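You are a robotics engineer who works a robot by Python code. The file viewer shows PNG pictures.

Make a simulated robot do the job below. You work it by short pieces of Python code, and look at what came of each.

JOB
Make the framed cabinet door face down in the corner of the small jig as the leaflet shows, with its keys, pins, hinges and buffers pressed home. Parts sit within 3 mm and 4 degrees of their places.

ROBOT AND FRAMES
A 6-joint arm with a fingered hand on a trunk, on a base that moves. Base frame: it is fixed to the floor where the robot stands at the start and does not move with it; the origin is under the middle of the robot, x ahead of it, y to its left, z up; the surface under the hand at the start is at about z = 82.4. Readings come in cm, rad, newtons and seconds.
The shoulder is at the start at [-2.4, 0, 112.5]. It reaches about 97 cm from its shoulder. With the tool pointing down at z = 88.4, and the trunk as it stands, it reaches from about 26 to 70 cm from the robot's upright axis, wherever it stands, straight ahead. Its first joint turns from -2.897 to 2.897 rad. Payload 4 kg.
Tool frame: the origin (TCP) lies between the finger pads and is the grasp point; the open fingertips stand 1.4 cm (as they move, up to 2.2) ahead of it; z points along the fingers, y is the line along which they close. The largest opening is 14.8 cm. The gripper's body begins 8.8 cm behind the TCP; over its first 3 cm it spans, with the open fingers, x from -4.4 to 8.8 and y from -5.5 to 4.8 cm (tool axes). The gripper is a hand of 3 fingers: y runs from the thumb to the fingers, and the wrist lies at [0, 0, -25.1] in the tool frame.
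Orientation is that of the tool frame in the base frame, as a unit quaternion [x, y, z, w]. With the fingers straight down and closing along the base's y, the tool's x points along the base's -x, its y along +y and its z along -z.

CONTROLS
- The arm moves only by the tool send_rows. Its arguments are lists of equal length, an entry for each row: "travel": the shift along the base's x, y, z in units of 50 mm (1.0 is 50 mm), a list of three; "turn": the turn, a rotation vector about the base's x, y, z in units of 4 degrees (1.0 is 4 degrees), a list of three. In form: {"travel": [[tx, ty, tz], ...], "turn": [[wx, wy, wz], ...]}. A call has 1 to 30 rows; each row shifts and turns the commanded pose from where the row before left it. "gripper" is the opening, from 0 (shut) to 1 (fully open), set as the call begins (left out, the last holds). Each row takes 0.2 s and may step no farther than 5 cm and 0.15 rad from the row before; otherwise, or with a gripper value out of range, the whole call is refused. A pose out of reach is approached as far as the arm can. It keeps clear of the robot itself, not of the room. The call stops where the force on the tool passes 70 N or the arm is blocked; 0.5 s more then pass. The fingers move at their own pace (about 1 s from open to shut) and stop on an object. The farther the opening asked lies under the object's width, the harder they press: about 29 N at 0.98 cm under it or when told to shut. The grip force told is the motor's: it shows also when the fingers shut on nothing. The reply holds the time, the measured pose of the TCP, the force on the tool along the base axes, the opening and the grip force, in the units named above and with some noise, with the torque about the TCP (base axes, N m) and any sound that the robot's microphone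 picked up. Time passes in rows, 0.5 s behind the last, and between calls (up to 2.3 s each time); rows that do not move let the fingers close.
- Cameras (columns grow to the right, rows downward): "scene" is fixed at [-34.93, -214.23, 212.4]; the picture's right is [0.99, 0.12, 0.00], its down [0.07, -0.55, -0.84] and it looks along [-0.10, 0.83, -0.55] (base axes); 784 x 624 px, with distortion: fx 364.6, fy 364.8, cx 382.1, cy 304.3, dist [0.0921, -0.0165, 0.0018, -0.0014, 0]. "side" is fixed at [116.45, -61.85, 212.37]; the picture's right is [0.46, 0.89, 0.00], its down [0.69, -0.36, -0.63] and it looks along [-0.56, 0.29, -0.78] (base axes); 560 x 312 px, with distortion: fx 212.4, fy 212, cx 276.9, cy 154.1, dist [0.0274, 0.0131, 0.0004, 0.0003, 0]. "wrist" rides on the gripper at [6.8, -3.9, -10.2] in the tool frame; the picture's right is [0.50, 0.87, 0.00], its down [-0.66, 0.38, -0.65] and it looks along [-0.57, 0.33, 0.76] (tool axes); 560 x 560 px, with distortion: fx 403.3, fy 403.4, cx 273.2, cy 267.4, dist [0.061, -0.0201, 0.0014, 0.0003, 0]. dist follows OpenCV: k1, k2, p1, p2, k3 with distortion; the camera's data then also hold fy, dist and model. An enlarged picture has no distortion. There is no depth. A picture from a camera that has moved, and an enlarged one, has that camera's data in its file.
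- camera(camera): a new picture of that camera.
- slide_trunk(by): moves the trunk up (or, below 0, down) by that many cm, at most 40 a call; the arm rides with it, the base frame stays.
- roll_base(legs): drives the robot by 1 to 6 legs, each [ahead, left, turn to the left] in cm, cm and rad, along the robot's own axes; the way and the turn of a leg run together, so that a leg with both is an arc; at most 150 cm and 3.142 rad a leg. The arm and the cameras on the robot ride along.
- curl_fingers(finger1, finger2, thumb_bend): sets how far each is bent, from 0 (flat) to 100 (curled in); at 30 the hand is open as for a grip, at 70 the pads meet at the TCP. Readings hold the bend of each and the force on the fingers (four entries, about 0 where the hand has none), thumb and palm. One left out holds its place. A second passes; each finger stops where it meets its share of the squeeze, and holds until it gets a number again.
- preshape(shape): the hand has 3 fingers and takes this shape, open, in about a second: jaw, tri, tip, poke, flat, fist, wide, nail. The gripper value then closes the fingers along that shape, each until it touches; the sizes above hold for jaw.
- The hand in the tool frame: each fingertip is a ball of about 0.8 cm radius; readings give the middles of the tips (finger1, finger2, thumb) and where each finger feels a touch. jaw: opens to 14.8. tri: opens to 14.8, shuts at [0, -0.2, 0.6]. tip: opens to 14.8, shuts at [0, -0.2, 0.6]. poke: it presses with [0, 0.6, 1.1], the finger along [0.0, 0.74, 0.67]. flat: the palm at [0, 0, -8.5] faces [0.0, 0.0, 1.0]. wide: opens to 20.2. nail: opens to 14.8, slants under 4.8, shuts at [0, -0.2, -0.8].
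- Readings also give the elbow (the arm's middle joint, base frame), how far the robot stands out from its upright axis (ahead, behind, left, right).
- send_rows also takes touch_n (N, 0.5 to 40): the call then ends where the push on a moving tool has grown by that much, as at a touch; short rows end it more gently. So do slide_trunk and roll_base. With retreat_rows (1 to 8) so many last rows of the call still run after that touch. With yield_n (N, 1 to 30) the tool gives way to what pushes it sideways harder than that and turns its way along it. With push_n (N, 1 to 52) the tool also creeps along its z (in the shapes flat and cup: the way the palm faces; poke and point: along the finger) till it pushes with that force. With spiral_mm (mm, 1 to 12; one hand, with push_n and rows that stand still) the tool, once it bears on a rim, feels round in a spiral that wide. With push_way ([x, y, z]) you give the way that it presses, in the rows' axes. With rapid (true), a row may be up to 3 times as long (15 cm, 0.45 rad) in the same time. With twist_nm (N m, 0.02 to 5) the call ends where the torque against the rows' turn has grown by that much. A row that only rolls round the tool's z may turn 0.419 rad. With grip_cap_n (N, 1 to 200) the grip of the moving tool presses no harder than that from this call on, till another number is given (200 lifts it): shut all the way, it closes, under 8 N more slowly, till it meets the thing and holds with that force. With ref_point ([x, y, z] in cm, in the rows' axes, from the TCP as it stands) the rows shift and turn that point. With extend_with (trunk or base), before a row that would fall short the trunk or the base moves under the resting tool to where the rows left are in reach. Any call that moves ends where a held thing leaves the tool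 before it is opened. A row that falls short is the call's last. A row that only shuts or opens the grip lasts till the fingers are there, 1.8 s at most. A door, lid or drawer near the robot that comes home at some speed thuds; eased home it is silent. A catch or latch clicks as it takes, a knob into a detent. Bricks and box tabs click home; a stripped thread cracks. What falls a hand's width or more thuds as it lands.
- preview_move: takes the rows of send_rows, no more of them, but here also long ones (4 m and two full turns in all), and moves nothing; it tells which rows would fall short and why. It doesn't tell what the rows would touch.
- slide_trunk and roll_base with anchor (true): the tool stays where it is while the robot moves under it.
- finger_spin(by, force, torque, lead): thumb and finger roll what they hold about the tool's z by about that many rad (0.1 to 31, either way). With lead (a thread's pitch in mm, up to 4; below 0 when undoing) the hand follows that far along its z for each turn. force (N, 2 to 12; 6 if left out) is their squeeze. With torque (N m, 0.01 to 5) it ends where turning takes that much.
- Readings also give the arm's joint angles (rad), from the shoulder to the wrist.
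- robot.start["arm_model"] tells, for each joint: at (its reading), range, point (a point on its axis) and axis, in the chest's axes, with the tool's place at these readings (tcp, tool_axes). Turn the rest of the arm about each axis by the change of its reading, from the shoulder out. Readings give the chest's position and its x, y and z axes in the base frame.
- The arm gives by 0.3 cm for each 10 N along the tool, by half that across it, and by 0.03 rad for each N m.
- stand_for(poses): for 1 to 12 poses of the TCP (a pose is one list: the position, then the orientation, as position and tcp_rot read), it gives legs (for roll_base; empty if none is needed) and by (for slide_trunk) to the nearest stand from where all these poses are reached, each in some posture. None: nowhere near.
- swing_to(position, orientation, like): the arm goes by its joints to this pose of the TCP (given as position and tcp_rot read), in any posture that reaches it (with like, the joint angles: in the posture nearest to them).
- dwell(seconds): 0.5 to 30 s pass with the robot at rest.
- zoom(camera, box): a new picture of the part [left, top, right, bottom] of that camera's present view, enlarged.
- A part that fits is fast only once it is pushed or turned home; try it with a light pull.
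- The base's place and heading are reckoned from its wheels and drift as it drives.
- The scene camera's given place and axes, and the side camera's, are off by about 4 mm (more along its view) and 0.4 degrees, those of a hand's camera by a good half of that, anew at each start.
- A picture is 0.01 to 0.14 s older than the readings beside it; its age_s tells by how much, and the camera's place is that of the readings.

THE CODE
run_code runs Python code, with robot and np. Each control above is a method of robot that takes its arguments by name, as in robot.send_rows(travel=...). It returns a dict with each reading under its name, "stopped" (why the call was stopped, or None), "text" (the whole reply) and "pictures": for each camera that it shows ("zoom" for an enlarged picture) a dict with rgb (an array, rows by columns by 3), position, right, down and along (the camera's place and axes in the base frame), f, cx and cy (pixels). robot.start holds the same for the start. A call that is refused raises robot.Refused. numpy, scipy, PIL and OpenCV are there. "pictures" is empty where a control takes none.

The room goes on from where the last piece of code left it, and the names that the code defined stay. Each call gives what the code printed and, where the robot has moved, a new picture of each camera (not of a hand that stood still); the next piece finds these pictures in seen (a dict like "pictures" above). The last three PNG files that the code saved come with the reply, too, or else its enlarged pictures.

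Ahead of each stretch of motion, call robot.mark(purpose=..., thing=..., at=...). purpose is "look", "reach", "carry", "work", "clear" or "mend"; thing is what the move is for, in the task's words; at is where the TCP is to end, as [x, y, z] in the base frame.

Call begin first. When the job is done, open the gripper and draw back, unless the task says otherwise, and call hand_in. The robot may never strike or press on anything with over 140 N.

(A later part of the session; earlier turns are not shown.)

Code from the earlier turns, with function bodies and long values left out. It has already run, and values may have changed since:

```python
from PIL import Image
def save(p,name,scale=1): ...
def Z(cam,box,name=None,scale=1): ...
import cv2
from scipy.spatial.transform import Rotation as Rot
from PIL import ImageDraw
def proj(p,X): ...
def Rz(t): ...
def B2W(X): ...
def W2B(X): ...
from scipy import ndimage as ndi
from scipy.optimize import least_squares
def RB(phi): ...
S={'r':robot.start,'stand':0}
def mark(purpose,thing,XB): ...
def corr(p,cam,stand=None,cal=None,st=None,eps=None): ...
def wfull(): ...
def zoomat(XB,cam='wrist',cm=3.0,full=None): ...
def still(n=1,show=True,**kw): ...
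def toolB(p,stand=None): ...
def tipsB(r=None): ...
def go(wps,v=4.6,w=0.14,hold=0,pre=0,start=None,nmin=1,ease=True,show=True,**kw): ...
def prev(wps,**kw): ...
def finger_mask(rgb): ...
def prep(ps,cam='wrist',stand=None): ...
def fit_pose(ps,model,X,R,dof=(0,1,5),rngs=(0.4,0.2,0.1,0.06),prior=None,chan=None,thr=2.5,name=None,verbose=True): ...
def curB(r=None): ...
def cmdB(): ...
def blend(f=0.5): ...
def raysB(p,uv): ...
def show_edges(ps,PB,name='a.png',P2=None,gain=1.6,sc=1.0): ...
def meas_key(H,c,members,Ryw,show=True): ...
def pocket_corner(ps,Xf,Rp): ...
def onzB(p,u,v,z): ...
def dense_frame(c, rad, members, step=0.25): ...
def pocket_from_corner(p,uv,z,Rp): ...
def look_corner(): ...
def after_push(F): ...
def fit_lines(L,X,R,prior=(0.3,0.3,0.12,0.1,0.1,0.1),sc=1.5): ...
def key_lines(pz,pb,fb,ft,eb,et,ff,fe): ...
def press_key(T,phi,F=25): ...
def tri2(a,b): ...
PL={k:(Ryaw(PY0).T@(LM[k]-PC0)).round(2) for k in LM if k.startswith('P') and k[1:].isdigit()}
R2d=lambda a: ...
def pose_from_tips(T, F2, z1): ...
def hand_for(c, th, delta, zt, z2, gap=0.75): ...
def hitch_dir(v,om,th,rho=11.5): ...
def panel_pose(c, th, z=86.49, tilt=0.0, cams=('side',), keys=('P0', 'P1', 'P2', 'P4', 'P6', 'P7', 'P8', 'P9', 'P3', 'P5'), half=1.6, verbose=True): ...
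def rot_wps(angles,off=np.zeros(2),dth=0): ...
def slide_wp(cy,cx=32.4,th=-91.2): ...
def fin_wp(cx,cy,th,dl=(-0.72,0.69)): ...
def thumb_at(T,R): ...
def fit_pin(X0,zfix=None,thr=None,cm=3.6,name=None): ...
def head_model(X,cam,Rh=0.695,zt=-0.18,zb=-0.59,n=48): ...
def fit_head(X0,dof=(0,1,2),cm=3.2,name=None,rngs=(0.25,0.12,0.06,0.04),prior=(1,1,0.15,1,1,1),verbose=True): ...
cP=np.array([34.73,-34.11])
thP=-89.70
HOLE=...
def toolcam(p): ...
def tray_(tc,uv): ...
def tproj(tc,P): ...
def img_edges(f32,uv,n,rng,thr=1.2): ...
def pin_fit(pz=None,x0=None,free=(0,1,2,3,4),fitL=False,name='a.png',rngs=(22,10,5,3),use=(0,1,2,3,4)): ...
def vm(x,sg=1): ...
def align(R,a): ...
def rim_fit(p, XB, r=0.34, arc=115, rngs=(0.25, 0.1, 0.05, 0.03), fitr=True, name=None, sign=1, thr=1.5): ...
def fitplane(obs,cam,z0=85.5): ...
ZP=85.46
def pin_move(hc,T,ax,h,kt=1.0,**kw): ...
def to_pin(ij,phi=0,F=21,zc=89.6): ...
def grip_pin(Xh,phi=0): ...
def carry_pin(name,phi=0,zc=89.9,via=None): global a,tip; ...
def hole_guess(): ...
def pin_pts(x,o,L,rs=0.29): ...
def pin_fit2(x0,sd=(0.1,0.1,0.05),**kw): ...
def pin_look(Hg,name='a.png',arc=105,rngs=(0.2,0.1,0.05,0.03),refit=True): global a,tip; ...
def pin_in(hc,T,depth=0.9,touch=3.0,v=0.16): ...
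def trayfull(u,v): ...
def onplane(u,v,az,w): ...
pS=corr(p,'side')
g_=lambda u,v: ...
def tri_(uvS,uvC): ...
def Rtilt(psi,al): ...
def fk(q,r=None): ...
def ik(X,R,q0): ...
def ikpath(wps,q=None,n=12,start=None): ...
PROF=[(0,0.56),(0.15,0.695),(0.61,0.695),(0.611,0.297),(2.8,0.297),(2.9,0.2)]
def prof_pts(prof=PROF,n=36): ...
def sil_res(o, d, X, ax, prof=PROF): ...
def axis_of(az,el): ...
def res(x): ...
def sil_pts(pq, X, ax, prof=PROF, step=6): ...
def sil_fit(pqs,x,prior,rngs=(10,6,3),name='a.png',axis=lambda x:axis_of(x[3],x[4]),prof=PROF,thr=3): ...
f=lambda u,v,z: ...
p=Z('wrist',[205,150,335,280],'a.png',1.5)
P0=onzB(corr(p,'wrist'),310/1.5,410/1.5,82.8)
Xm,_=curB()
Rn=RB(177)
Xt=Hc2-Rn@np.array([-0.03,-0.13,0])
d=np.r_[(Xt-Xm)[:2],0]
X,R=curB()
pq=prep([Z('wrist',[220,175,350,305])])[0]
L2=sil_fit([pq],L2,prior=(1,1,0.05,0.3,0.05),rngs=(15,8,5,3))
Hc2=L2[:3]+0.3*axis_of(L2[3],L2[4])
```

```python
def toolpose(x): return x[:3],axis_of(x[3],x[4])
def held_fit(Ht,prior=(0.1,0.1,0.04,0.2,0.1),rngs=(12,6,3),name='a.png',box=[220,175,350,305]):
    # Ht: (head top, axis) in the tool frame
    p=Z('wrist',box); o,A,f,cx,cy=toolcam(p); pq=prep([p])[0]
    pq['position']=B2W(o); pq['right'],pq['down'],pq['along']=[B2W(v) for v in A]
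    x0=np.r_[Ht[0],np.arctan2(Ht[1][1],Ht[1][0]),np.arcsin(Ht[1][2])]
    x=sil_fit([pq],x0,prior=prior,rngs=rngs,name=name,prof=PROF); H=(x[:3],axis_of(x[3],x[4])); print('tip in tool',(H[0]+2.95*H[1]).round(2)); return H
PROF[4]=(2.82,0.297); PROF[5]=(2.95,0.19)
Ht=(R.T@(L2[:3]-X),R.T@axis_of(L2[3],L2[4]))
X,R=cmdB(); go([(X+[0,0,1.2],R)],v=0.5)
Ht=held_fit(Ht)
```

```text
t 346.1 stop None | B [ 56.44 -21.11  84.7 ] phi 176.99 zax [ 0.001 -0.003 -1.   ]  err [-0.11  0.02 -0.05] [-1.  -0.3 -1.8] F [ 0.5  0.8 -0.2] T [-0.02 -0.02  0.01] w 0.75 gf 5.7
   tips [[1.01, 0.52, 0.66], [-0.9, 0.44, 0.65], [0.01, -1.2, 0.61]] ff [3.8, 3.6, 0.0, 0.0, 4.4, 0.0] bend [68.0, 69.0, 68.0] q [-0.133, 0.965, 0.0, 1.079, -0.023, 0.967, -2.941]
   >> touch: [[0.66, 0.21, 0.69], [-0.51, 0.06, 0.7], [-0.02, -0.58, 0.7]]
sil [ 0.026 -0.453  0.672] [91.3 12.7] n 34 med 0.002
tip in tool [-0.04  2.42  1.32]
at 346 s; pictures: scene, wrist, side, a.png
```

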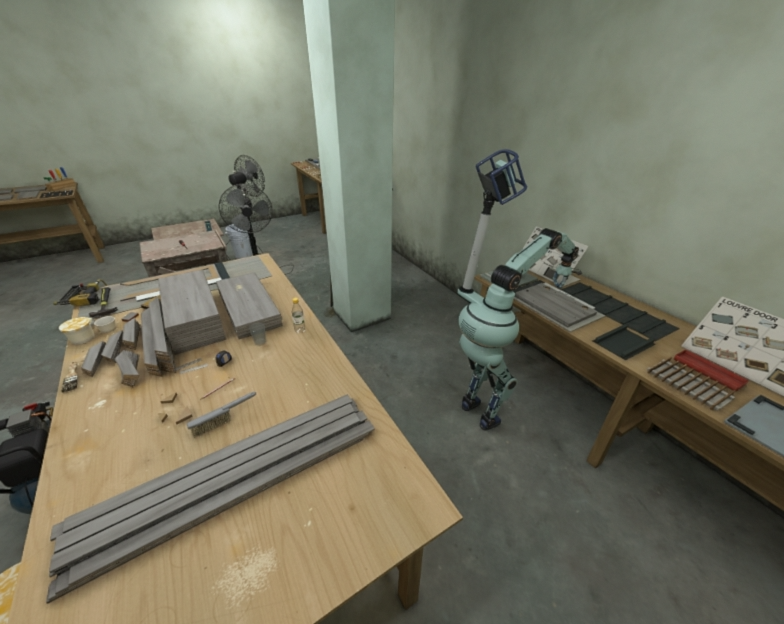

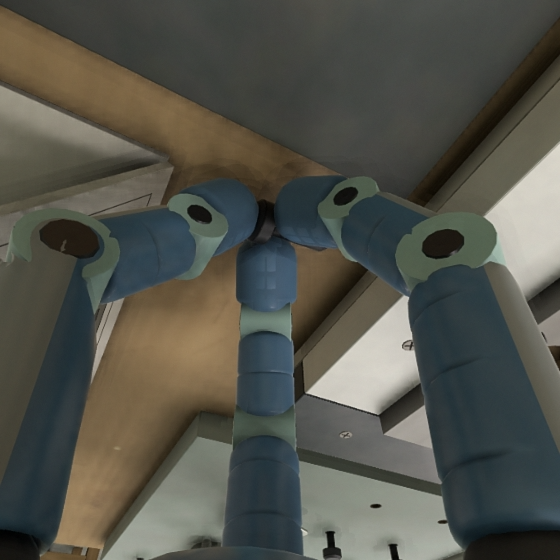

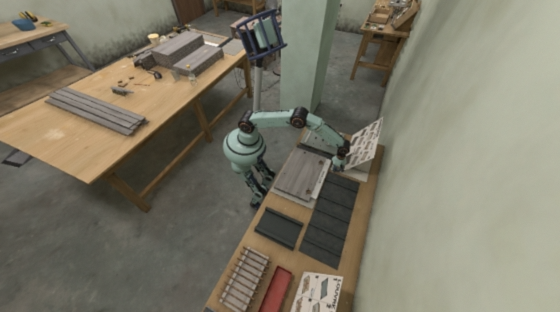

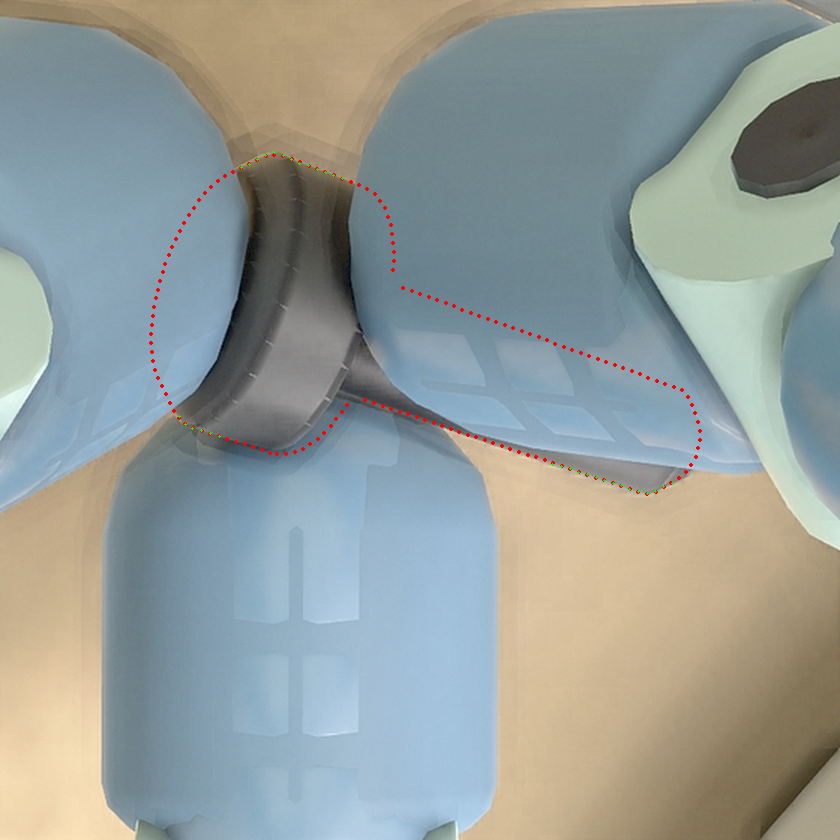

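```python
Rti=Rtilt(-68,74); tipT=Ht[0]+2.95*Ht[1]; Hla=np.array([38.6,-17.2,ZP]); Xt=Hla+[0,0,2.0]-Rti@tipT; print(Xt,Rti@Ht[1])
X,R=cmdB(); wp=[(X+[-0.5,0,3.5],R),([52,-21.5,92],160),(Xt+[1,0,2.0],Rot.from_rotvec(0.93*Rot.from_matrix(Rti@RB(160).T).as_rotvec()).as_matrix()@RB(160)),(Xt,Rti)]
prev(wp,v=[2,3.5,4,1.5],w=0.12)
mark('mend','pin',Xt-[0,0,2.5])
go(wp,v=[2,3.5,4,1.5],w=0.12,hold=1)
blend(0.6)
Ht=held_fit(Ht)
p=zoomat(Hla,cam='side',cm=3); save(p,'b.png',2.5)
```

```text
[ 38.33534337 -16.65643807  90.15411253] [ 5.59728066e-06  6.11516879e-02 -9.98128484e-01]
19 rows every row is in reach
fingertips at the last pose, as now bent (base frame): [[39.9, 8.7, 89.3], [40.9, 10.3, 89.4], [40.9, 9.3, 91.1]]
t 350.2 stop None | B [ 38.31 -16.62  90.03] phi 111.94 zax [ 0.357 -0.892 -0.276]  err [-0.02  0.04 -0.12] [-0.3  0.5 -2.9] F [ 0.3 -0.2 -0.6] T [-0.    0.03  0.02] w 0.75 gf 4.8
   tips [[1.06, 0.47, 0.59], [-0.9, 0.44, 0.65], [0.01, -1.2, 0.61]] ff [3.9, 3.7, 0.0, 0.1, 5.2, 0.1] bend [68.0, 69.0, 68.0] q [-0.731, 0.977, 0.0, 1.648, -1.182, 1.527, -0.361]
   >> touch: [[0.76, 0.04, 0.72], [-0.52, 0.04, 0.65], [0.01, -0.54, 0.55]]
sil [ 0.074 -0.509  0.678] [90.8 13.2] n 21 med 0.001
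tip in tool [0.04 2.36 1.35]
at 350 s; pictures: scene, wrist, side, a.png, b.png
```

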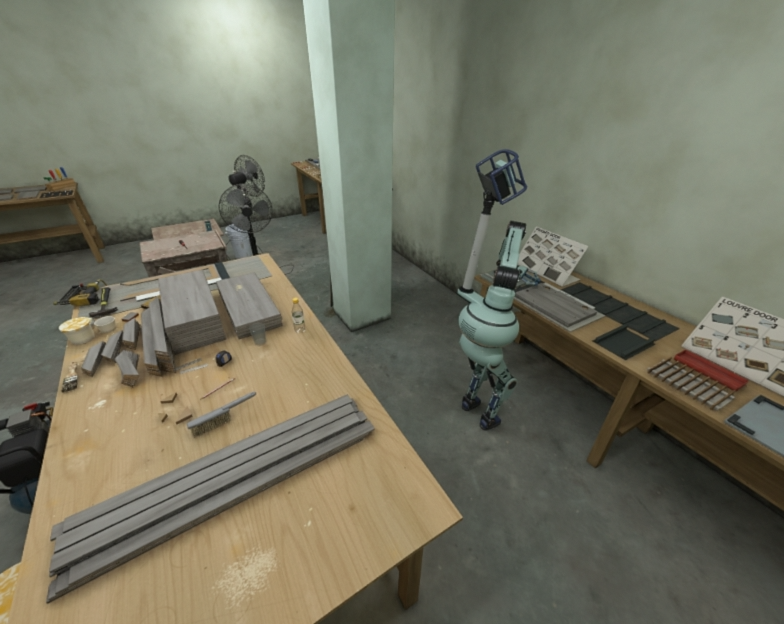

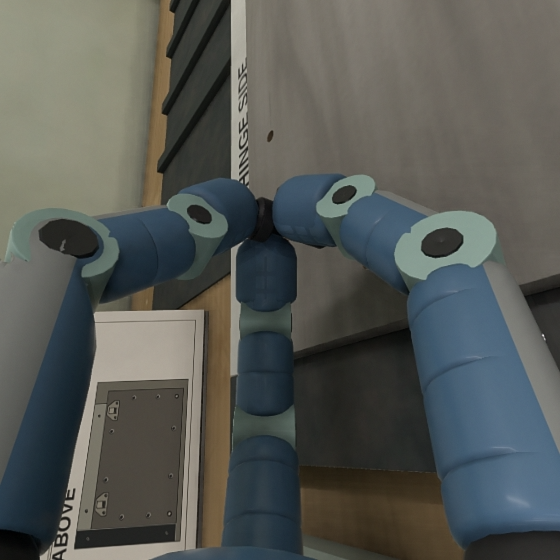

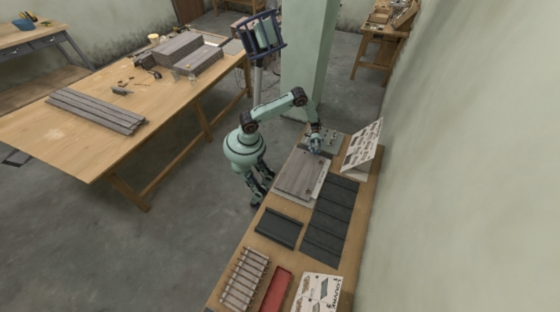

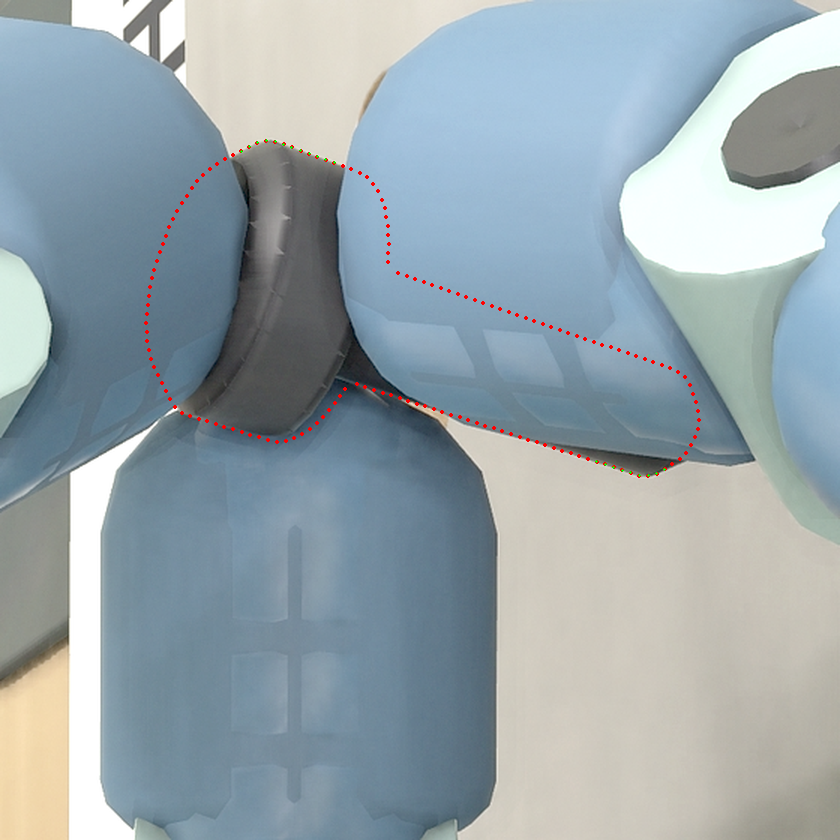

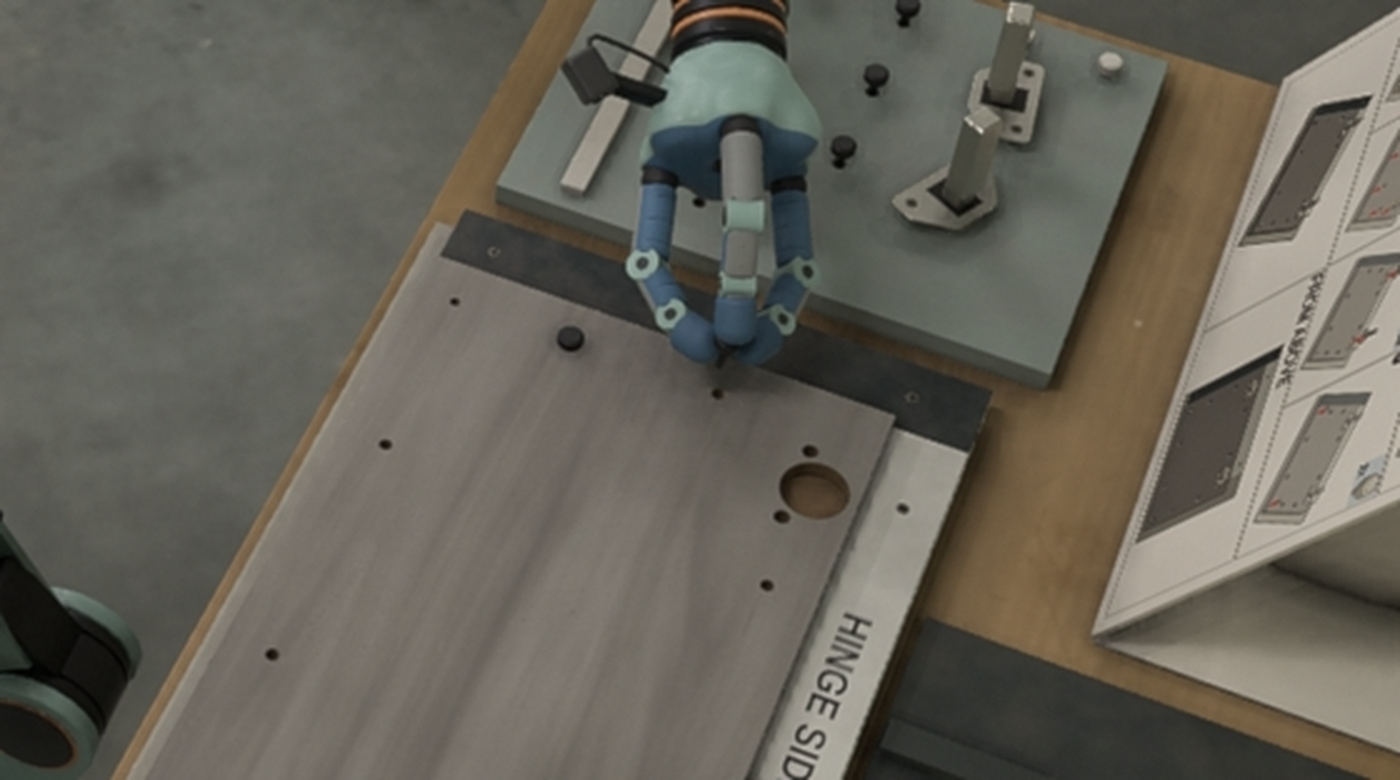

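```python
full=wfull(); q=corr(full,'wrist'); X,R=toolB(full); T=X+R@(Ht[0]+2.95*Ht[1]); print('tip',T.round(2),'cam',W2B(q['position']).round(1))
def Ppt(x,y,c=cP,th=thP,z=85.5): return np.r_[np.array(c)+R2d(th)@np.array([x,y]),z]
def panel_model():
    P=[];N=[]
    for x in np.linspace(-19,19,60): P.append([x,12.55,0]); N.append([0,1,0])
    for y in np.linspace(-12,12,60): P.append([-19.75,y,0]); N.append([-1,0,0])
    t=np.linspace(0,2*np.pi,16,endpoint=False)
    for k,r in (('P5',0.344),('P3',0.344),('P7',0.344)):
        for a_ in t: P.append(np.r_[PL[k][:2]+r*np.array([np.cos(a_),np.sin(a_)]),0]); N.append([np.cos(a_),np.sin(a_),0])
    return np.array(P,float),np.array(N,float)
PM=panel_model()
ps=prep([Z('wrist',b) for b in ([220,0,340,120],[220,90,330,200],[290,280,420,410],[290,200,390,300])])
Xp,Rp,info=fit_pose(ps,PM,np.r_[cP+[0,-0.2],85.46],Rz(np.radians(thP)),dof=(0,1,2,5),rngs=(0.6,0.3,0.15,0.08),prior=[1,1,0.1,1,1,0.01],thr=1.5)
show_edges(ps[:3],Xp+PM[0]@Rp.T,'a.png',gain=1.3)
Hw=Xp+Rp@PL['P7']; print('hole',Hw.round(2),'hole-tip',(Hw-T).round(2),info['sd'])
```

```text
tip [ 38.52 -17.23  87.39] cam [ 29.1 -11.1  96.1]
fit n 39 inl 38 med 0.003 X [ 34.626 -34.219  85.307] yaw -89.67 normal [0. 0. 1.]
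hole [ 38.53 -16.96  85.31] hole-tip [ 0.01  0.28 -2.08] [0.01570804 0.00716529 0.00954007 0.0008653 ]
at 350 s; pictures: a.png
```

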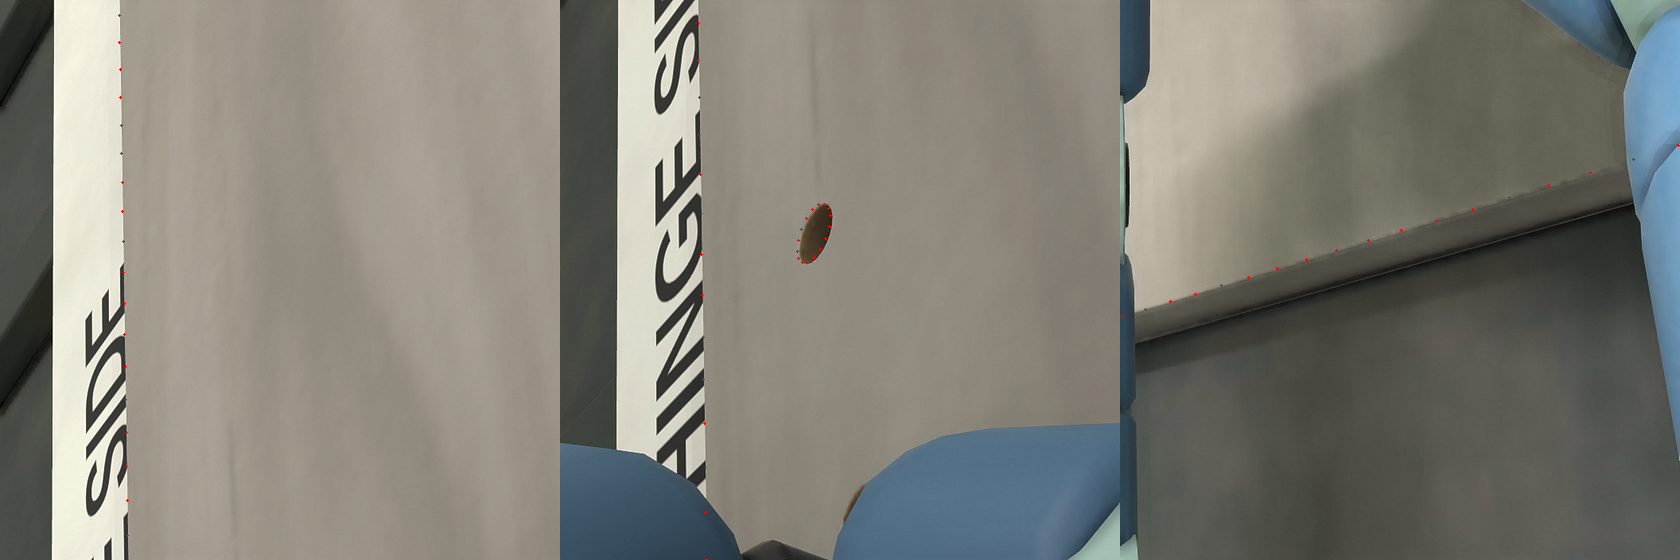

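```python
X,R=cmdB(); go([(X+[0.0,0.27,-1.4],R)],v=0.35,touch_n=3,hold=1)
def look2():
    global Ht,pS
    Ht=held_fit(Ht,name=None); X,R=curB(); T=X+R@(Ht[0]+2.95*Ht[1]); print('tip',T.round(2),'axis',(R@Ht[1]).round(3))
    p=Z('wrist',[270,195,364,289]); g=p['rgb'].astype(float); save(np.clip((g/255)**0.7*330,0,255).astype(np.uint8),'a.png',1.6)
    ims=[zoomat(Hla,cam='side',cm=3) for _ in range(4)]; pS=corr(ims[0],'side'); g=np.mean([i['rgb'] for i in ims],0); u,v=proj(pS,B2W(Hla)); u=int(u);v=int(v)
    save(np.clip((g[v-35:v+20,u-35:u+35]/255)**0.7*400,0,255).astype(np.uint8),'b.png',14); print('crop origin',u-35,v-35); return T,p
T,pw=look2()
```

```text
t 351.8 stop None | B [ 38.31 -16.37  88.71] phi 111.73 zax [ 0.358 -0.892 -0.276]  err [-0.08  0.01 -0.01] [ 1.  -0.6 -1. ] F [ 0.2  0.2 -0.1] T [-0.01  0.01 -0.02] w 0.75 gf 5.6
   tips [[1.06, 0.47, 0.59], [-0.9, 0.44, 0.65], [0.01, -1.2, 0.61]] ff [3.9, 3.7, 0.0, 0.0, 5.3, 0.1] bend [68.0, 69.0, 68.0] q [-0.733, 1.012, 0.0, 1.625, -1.18, 1.522, -0.351]
   >> touch: [[0.76, 0.07, 0.73], [-0.47, 0.11, 0.75], [0.03, -0.65, 0.59]]
sil [ 0.074 -0.516  0.677] [90.6 13. ] n 21 med 0.001
tip in tool [0.04 2.36 1.34]
tip [ 38.51 -16.97  86.08] axis [-0.01   0.053 -0.999]
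crop origin 250 124
at 352 s; pictures: scene, wrist, side, a.png, b.png
```

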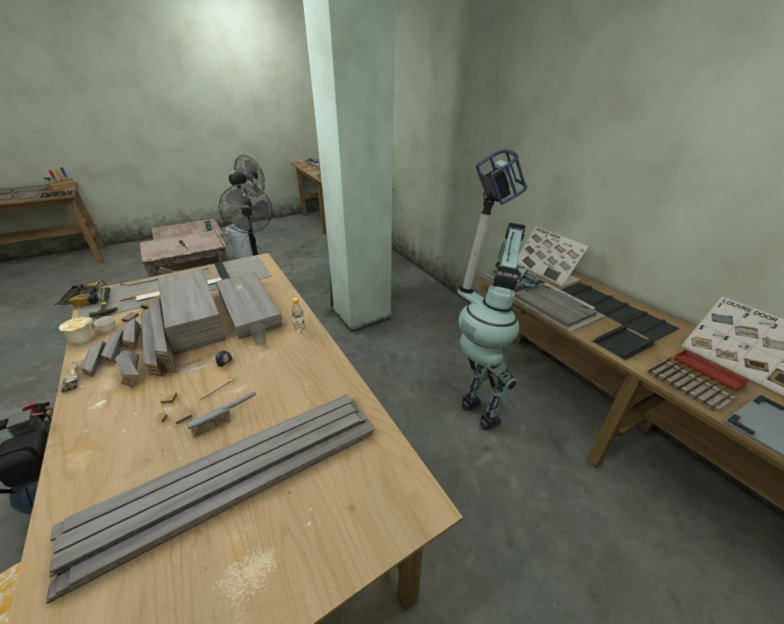

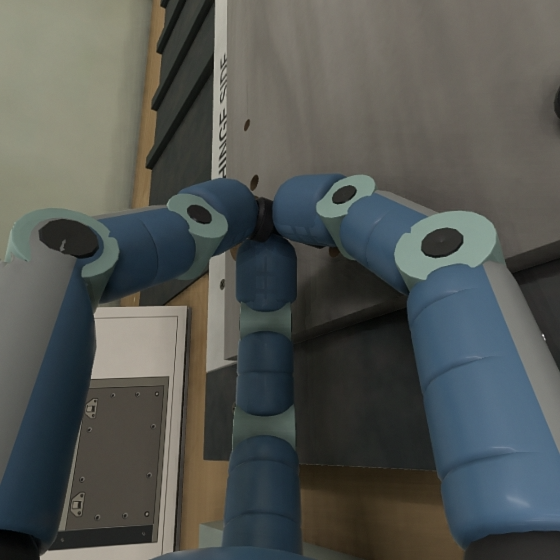

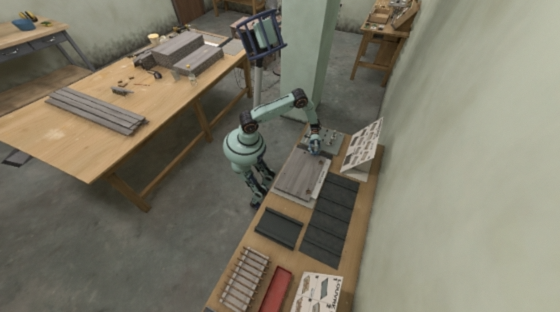

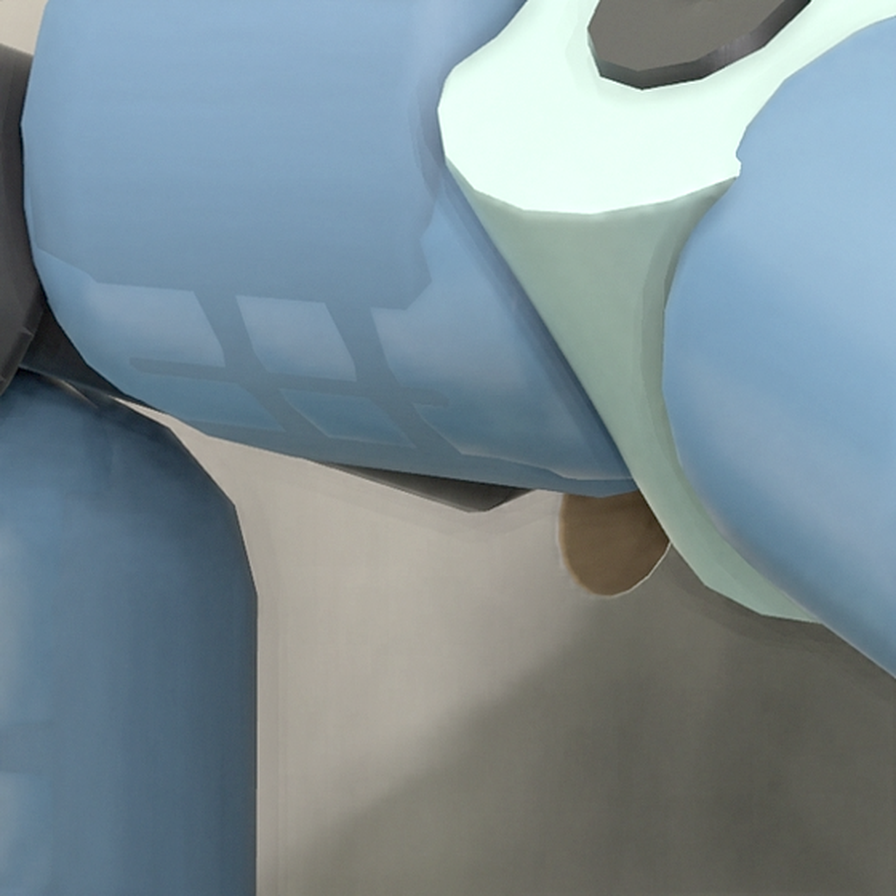

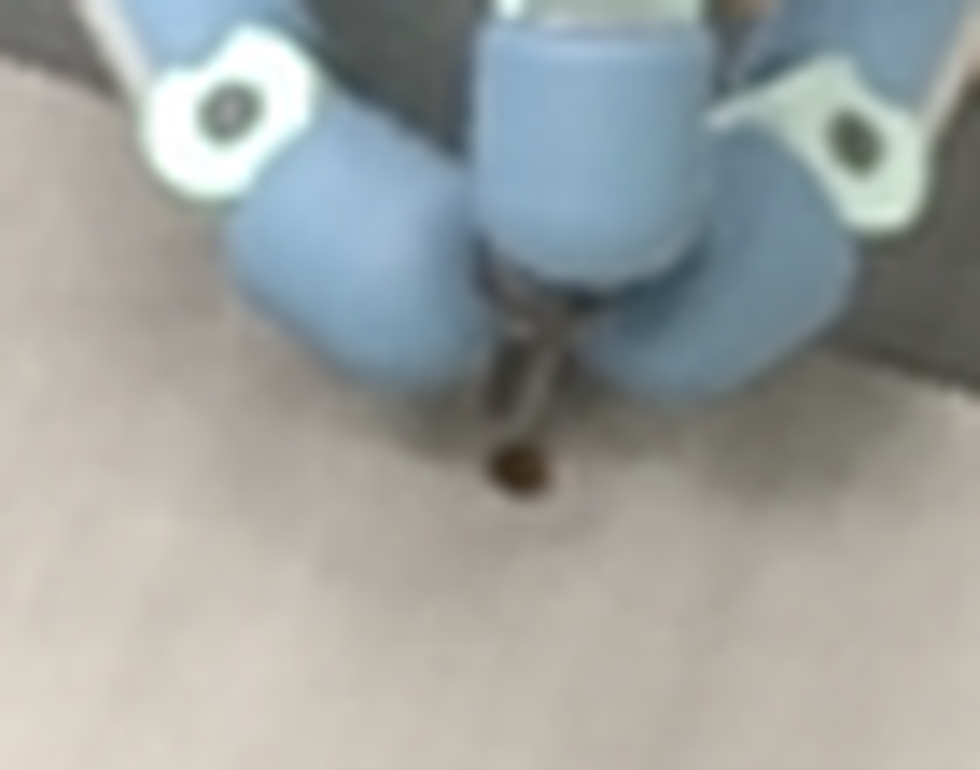

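```python
def panel_wrist(Xp,Rp,boxes=([190,0,310,120],[200,90,310,200],[290,270,410,390],[290,200,384,294]),rngs=(0.3,0.15,0.08,0.05)):
    ps=prep([Z('wrist',b) for b in boxes])
    Xp,Rp,info=fit_pose(ps,PM,Xp,Rp,dof=(0,1,2,5),rngs=rngs,prior=[1,1,0.1,1,1,0.01],thr=1.5); return Xp,Rp,ps
Xp,Rp,ps=panel_wrist(Xp,Rp); Hw=Xp+Rp@PL['P7']; print('hole',Hw.round(3),'hole-tip',(Hw-T).round(3))
def side_overlay(Hw,name='b.png'):
    X,R=curB(); top=X+R@Ht[0]; ax=R@Ht[1]
    ims=[zoomat(Hla,cam='side',cm=3) for _ in range(4)]; pS=corr(ims[0],'side'); g=np.mean([i['rgb'] for i in ims],0); Hs=HOLE['La']; u,v=proj(pS,B2W(Hs)); u0=int(u)-25;v0=int(v)-28
    im=Image.fromarray(np.clip((g[v0:v0+40,u0:u0+50]/255)**0.7*400,0,255).astype(np.uint8)).resize((1000,800),Image.LANCZOS); dr=ImageDraw.Draw(im); t=np.linspace(0,2*np.pi,30); o=Hs-Hw
    e1=np.cross(ax,[1,0,0]); e1/=np.linalg.norm(e1); e2=np.cross(ax,e1)
    for P,c in ((Hs+0.344*np.c_[np.cos(t),np.sin(t),0*t],(0,255,0)),)+tuple((o+top+s*ax+r*(np.cos(t)[:,None]*e1+np.sin(t)[:,None]*e2),(255,0,0)) for s,r in ((2.82,0.297),(1.6,0.297),(0.6,0.695))):
        for a_,b_ in (proj(pS,B2W(P))-[u0,v0]+0.5)*20: dr.ellipse([a_-1.5,b_-1.5,a_+1.5,b_+1.5],fill=c)
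    im.save(name)
side_overlay(Hw)
X,R=curB(); t=np.linspace(0,2*np.pi,30); ax=R@Ht[1]; e1=np.cross(ax,[1,0,0]); e1/=np.linalg.norm(e1); e2=np.cross(ax,e1)
ring=X+R@Ht[0]+2.82*ax+0.297*(np.cos(t)[:,None]*e1+np.sin(t)[:,None]*e2)
show_edges(ps[3:],Xp+PM[0]@Rp.T,'a.png',P2=np.r_[ring,ring+[0,0,Hw[2]-T[2]-0.13]],gain=1.6,sc=1.7)
```

```text
fit n 13 inl 13 med 0.002 X [ 34.684 -34.219  85.308] yaw -89.83 normal [0. 0. 1.]
hole [ 38.633 -16.967  85.308] hole-tip [ 0.124  0.007 -0.768]
at 352 s; pictures: b.png, a.png
```

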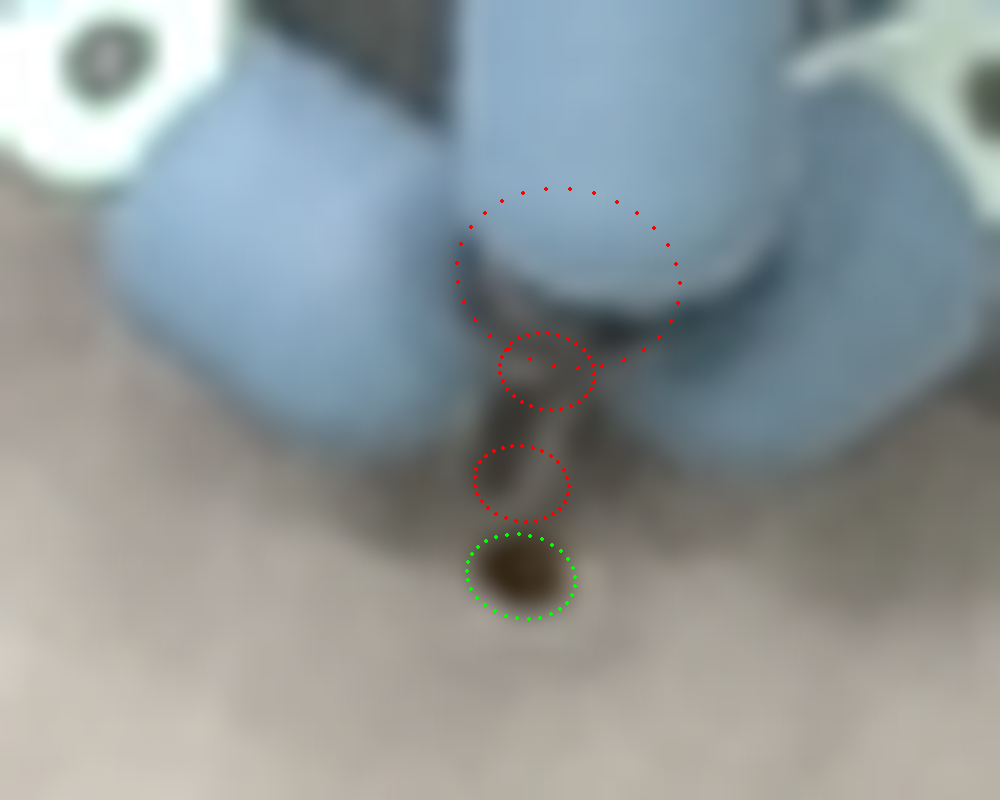

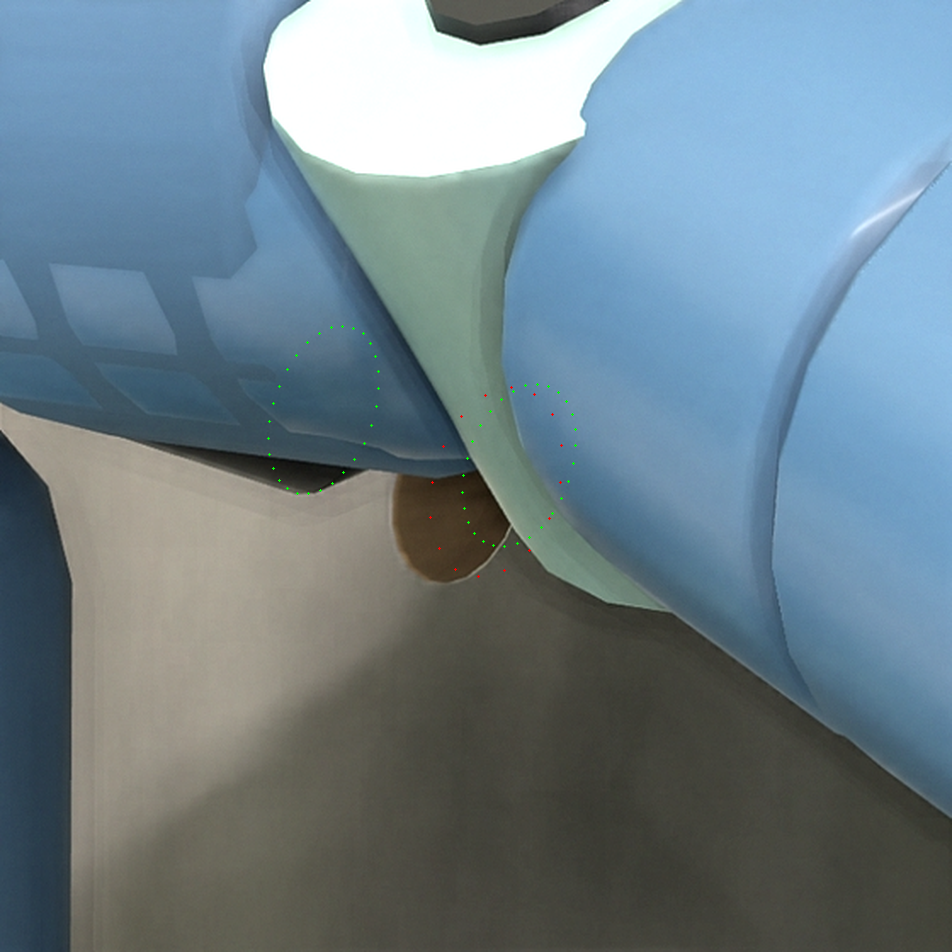

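```python
def brown_contour(p,seed):
    f=cv2.GaussianBlur(p['rgb'].astype(np.float32),(0,0),0.8); ratio=f[...,2]/(f[...,0]+1); m=ndi.binary_opening(ratio<0.74,iterations=2); lab,n=ndi.label(m)
    ys,xs=np.where(m); k=lab[ys,xs][np.argmin(np.hypot(xs-seed[0],ys-seed[1]))]; mm=ndi.binary_fill_holes(lab==k)
    cs,_=cv2.findContours(mm.astype(np.uint8),cv2.RETR_EXTERNAL,cv2.CHAIN_APPROX_NONE); c=max(cs,key=len)[:,0,:]
    fm=ndi.binary_dilation(finger_mask(p['rgb']),iterations=1); return c[~fm[c[:,1],c[:,0]]].astype(float)
def holes_fit(items,x0,name='a.png',zsd=0.3):
    data=[]; ims=[]
    for k,uv,r in items:
        b=[int(uv[0]-47),int(uv[1]-47),int(uv[0]+47),int(uv[1]+47)]; p=Z('wrist',b); c=brown_contour(p,(280,280)); q=corr(p,'wrist'); data.append((k,r,raysB(q,c),q,c))
    def f(y):
        out=[]
        for k,r,(o,d),q,c in data:
            P=o+d*((y[3]-o[2])/d[:,2])[:,None]; C=y[:2]+R2d(y[2])@PL[k][:2]; dv=P[:,:2]-C; n=np.linalg.norm(dv,axis=1); vd=(C-o[:2])/np.linalg.norm(C-o[:2]); sn=abs(d[:,2])
            cs=(dv@vd)/n; w=1/np.sqrt(1-cs**2+cs**2/sn**2); out.append((n-r)*w/0.01)
        return np.r_[np.concatenate(out),(y[2]-x0[2])/0.15*5,(y[3]-x0[3])/zsd*5]
    s=least_squares(f,x0,loss='soft_l1'); s=least_squares(f,s.x,loss='cauchy'); y=s.x; print('panel',y.round(3),'med',np.median(abs(s.fun)).round(2))
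    t=np.linspace(0,2*np.pi,30)
    for k,r,_,q,c in data:
        C=y[:2]+R2d(y[2])@PL[k][:2]; im=Image.fromarray(np.clip(q['rgb']*1.5,0,255).astype(np.uint8)[180:380,180:380]).resize((500,500),Image.LANCZOS); dr=ImageDraw.Draw(im)
        for u,v in (proj(q,B2W(np.c_[C[0]+r*np.cos(t),C[1]+r*np.sin(t),0*t+y[3]]))-180+0.5)*2.5: dr.ellipse([u-1.5,v-1.5,u+1.5,v+1.5],fill=(255,0,0))
        ims.append(np.array(im))
    if name: Image.fromarray(np.hstack(ims)).save(name)
    return y
print({k:Ppt(*PL[k][:2]).round(1) for k in ('P12','P13')})
y=holes_fit([('P7',(335,250),0.344),('P5',(247,125),0.344),('P12',(254,181),0.42)],np.r_[34.65,-34.25,-89.7,85.42])
Hw=np.r_[y[:2]+R2d(y[2])@PL['P7'][:2],y[3]]; print(Hw.round(3),(Hw-T).round(3)); side_overlay(Hw)
```

```text
{'P12': array([ 44.1, -22.8,  85.5]), 'P13': array([ 44. , -18.3,  85.5])}
panel [ 34.793 -34.209 -89.683  85.438] med 0.34
[ 38.697 -16.947  85.438] [ 0.189  0.028 -0.638]
at 352 s; pictures: a.png, b.png
```

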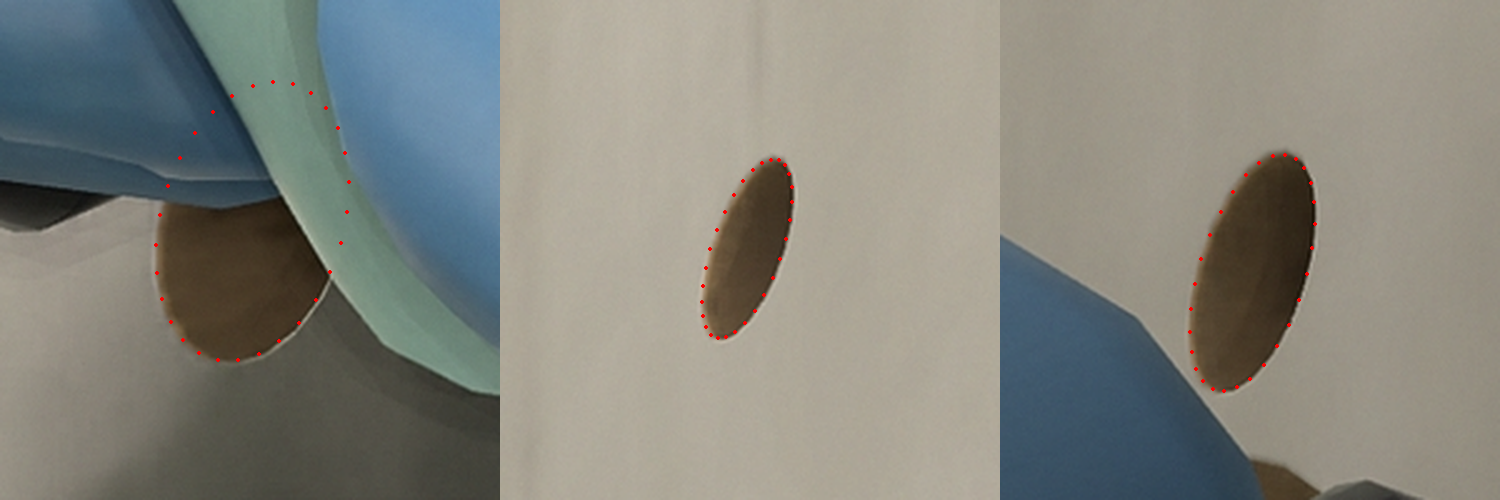

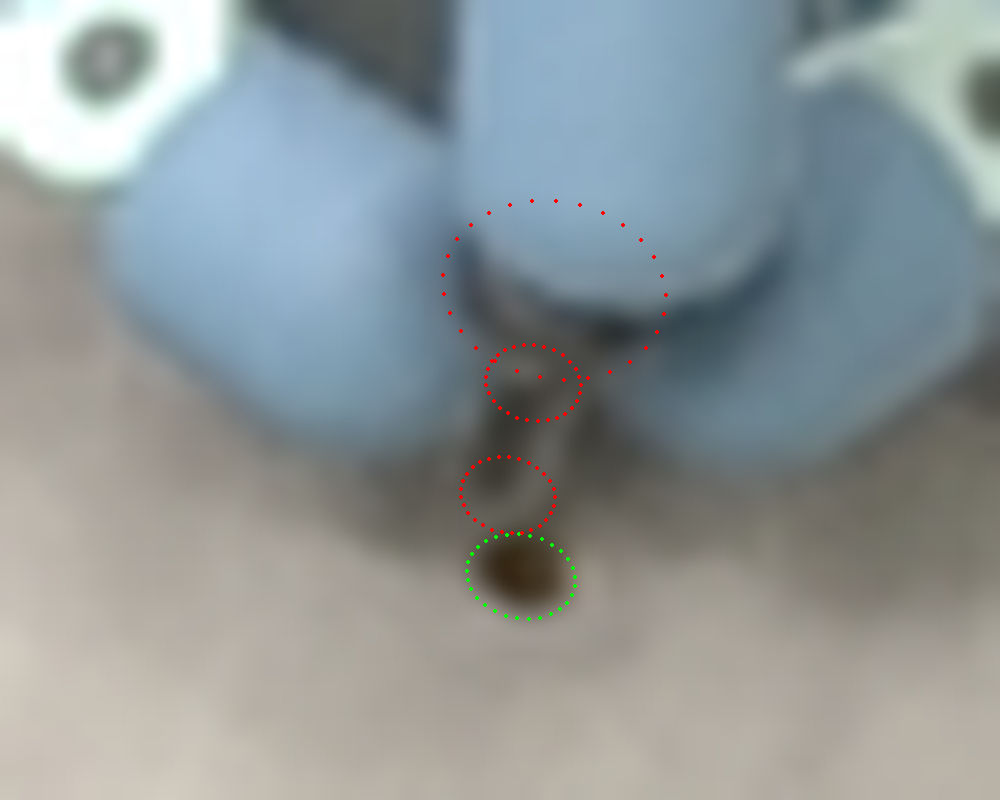

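```python
X,R=cmdB(); go([(X+[0.18,0.03,-0.45],R)],v=0.15,touch_n=2,hold=1)
def look3(y):
    global Ht
    Ht=held_fit(Ht,name=None); X,R=curB(); T=X+R@(Ht[0]+2.95*Ht[1]); q=corr(wfull(),'wrist')
    it=[(k,proj(q,B2W(np.r_[y[:2]+R2d(y[2])@PL[k][:2],y[3]]))+d,r) for k,r,d in (('P7',0.344,[0,4]),('P5',0.344,[0,0]),('P12',0.42,[0,0]))]
    y=holes_fit(it,y,name='c.png',zsd=0.1); Hw=np.r_[y[:2]+R2d(y[2])@PL['P7'][:2],y[3]]; print('hole-tip',(Hw-T).round(3),'axis',(R@Ht[1]).round(3)); side_overlay(Hw)
    p=Z('wrist',[270,195,364,289]); g=p['rgb'].astype(float); save(np.clip((g/255)**0.7*330,0,255).astype(np.uint8),'a.png',1.6); return y,Hw,T
y,Hw,T=look3(y)
```

```text
t 353.4 stop None | B [ 38.41 -16.2   88.2 ] phi 111.94 zax [ 0.357 -0.893 -0.275]  err [-0.16  0.14 -0.07] [-0.4  0.2 -1.7] F [0.1 0.1 0.2] T [ 0.01  0.01 -0.01] w 0.73 gf 4.9
   tips [[1.06, 0.47, 0.59], [-0.9, 0.44, 0.65], [0.01, -1.2, 0.61]] ff [3.4, 3.4, 0.0, 0.1, 5.2, 0.1] bend [68.0, 69.0, 68.0] q [-0.731, 1.023, 0.0, 1.616, -1.182, 1.52, -0.347]
   >> touch: [[0.76, 0.16, 0.71], [-0.46, 0.04, 0.75], [0.0, -0.6, 0.72]]
sil [ 0.057 -0.509  0.716] [90.9 13.8] n 24 med 0.001
tip in tool [0.01 2.35 1.42]
panel [ 34.761 -34.082 -89.695  85.423] med 0.3
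hole-tip [ 0.001  0.055 -0.125] axis [ 0.     0.04  -0.999]
at 353 s; pictures: scene, wrist, side, c.png, b.png, a.png
```

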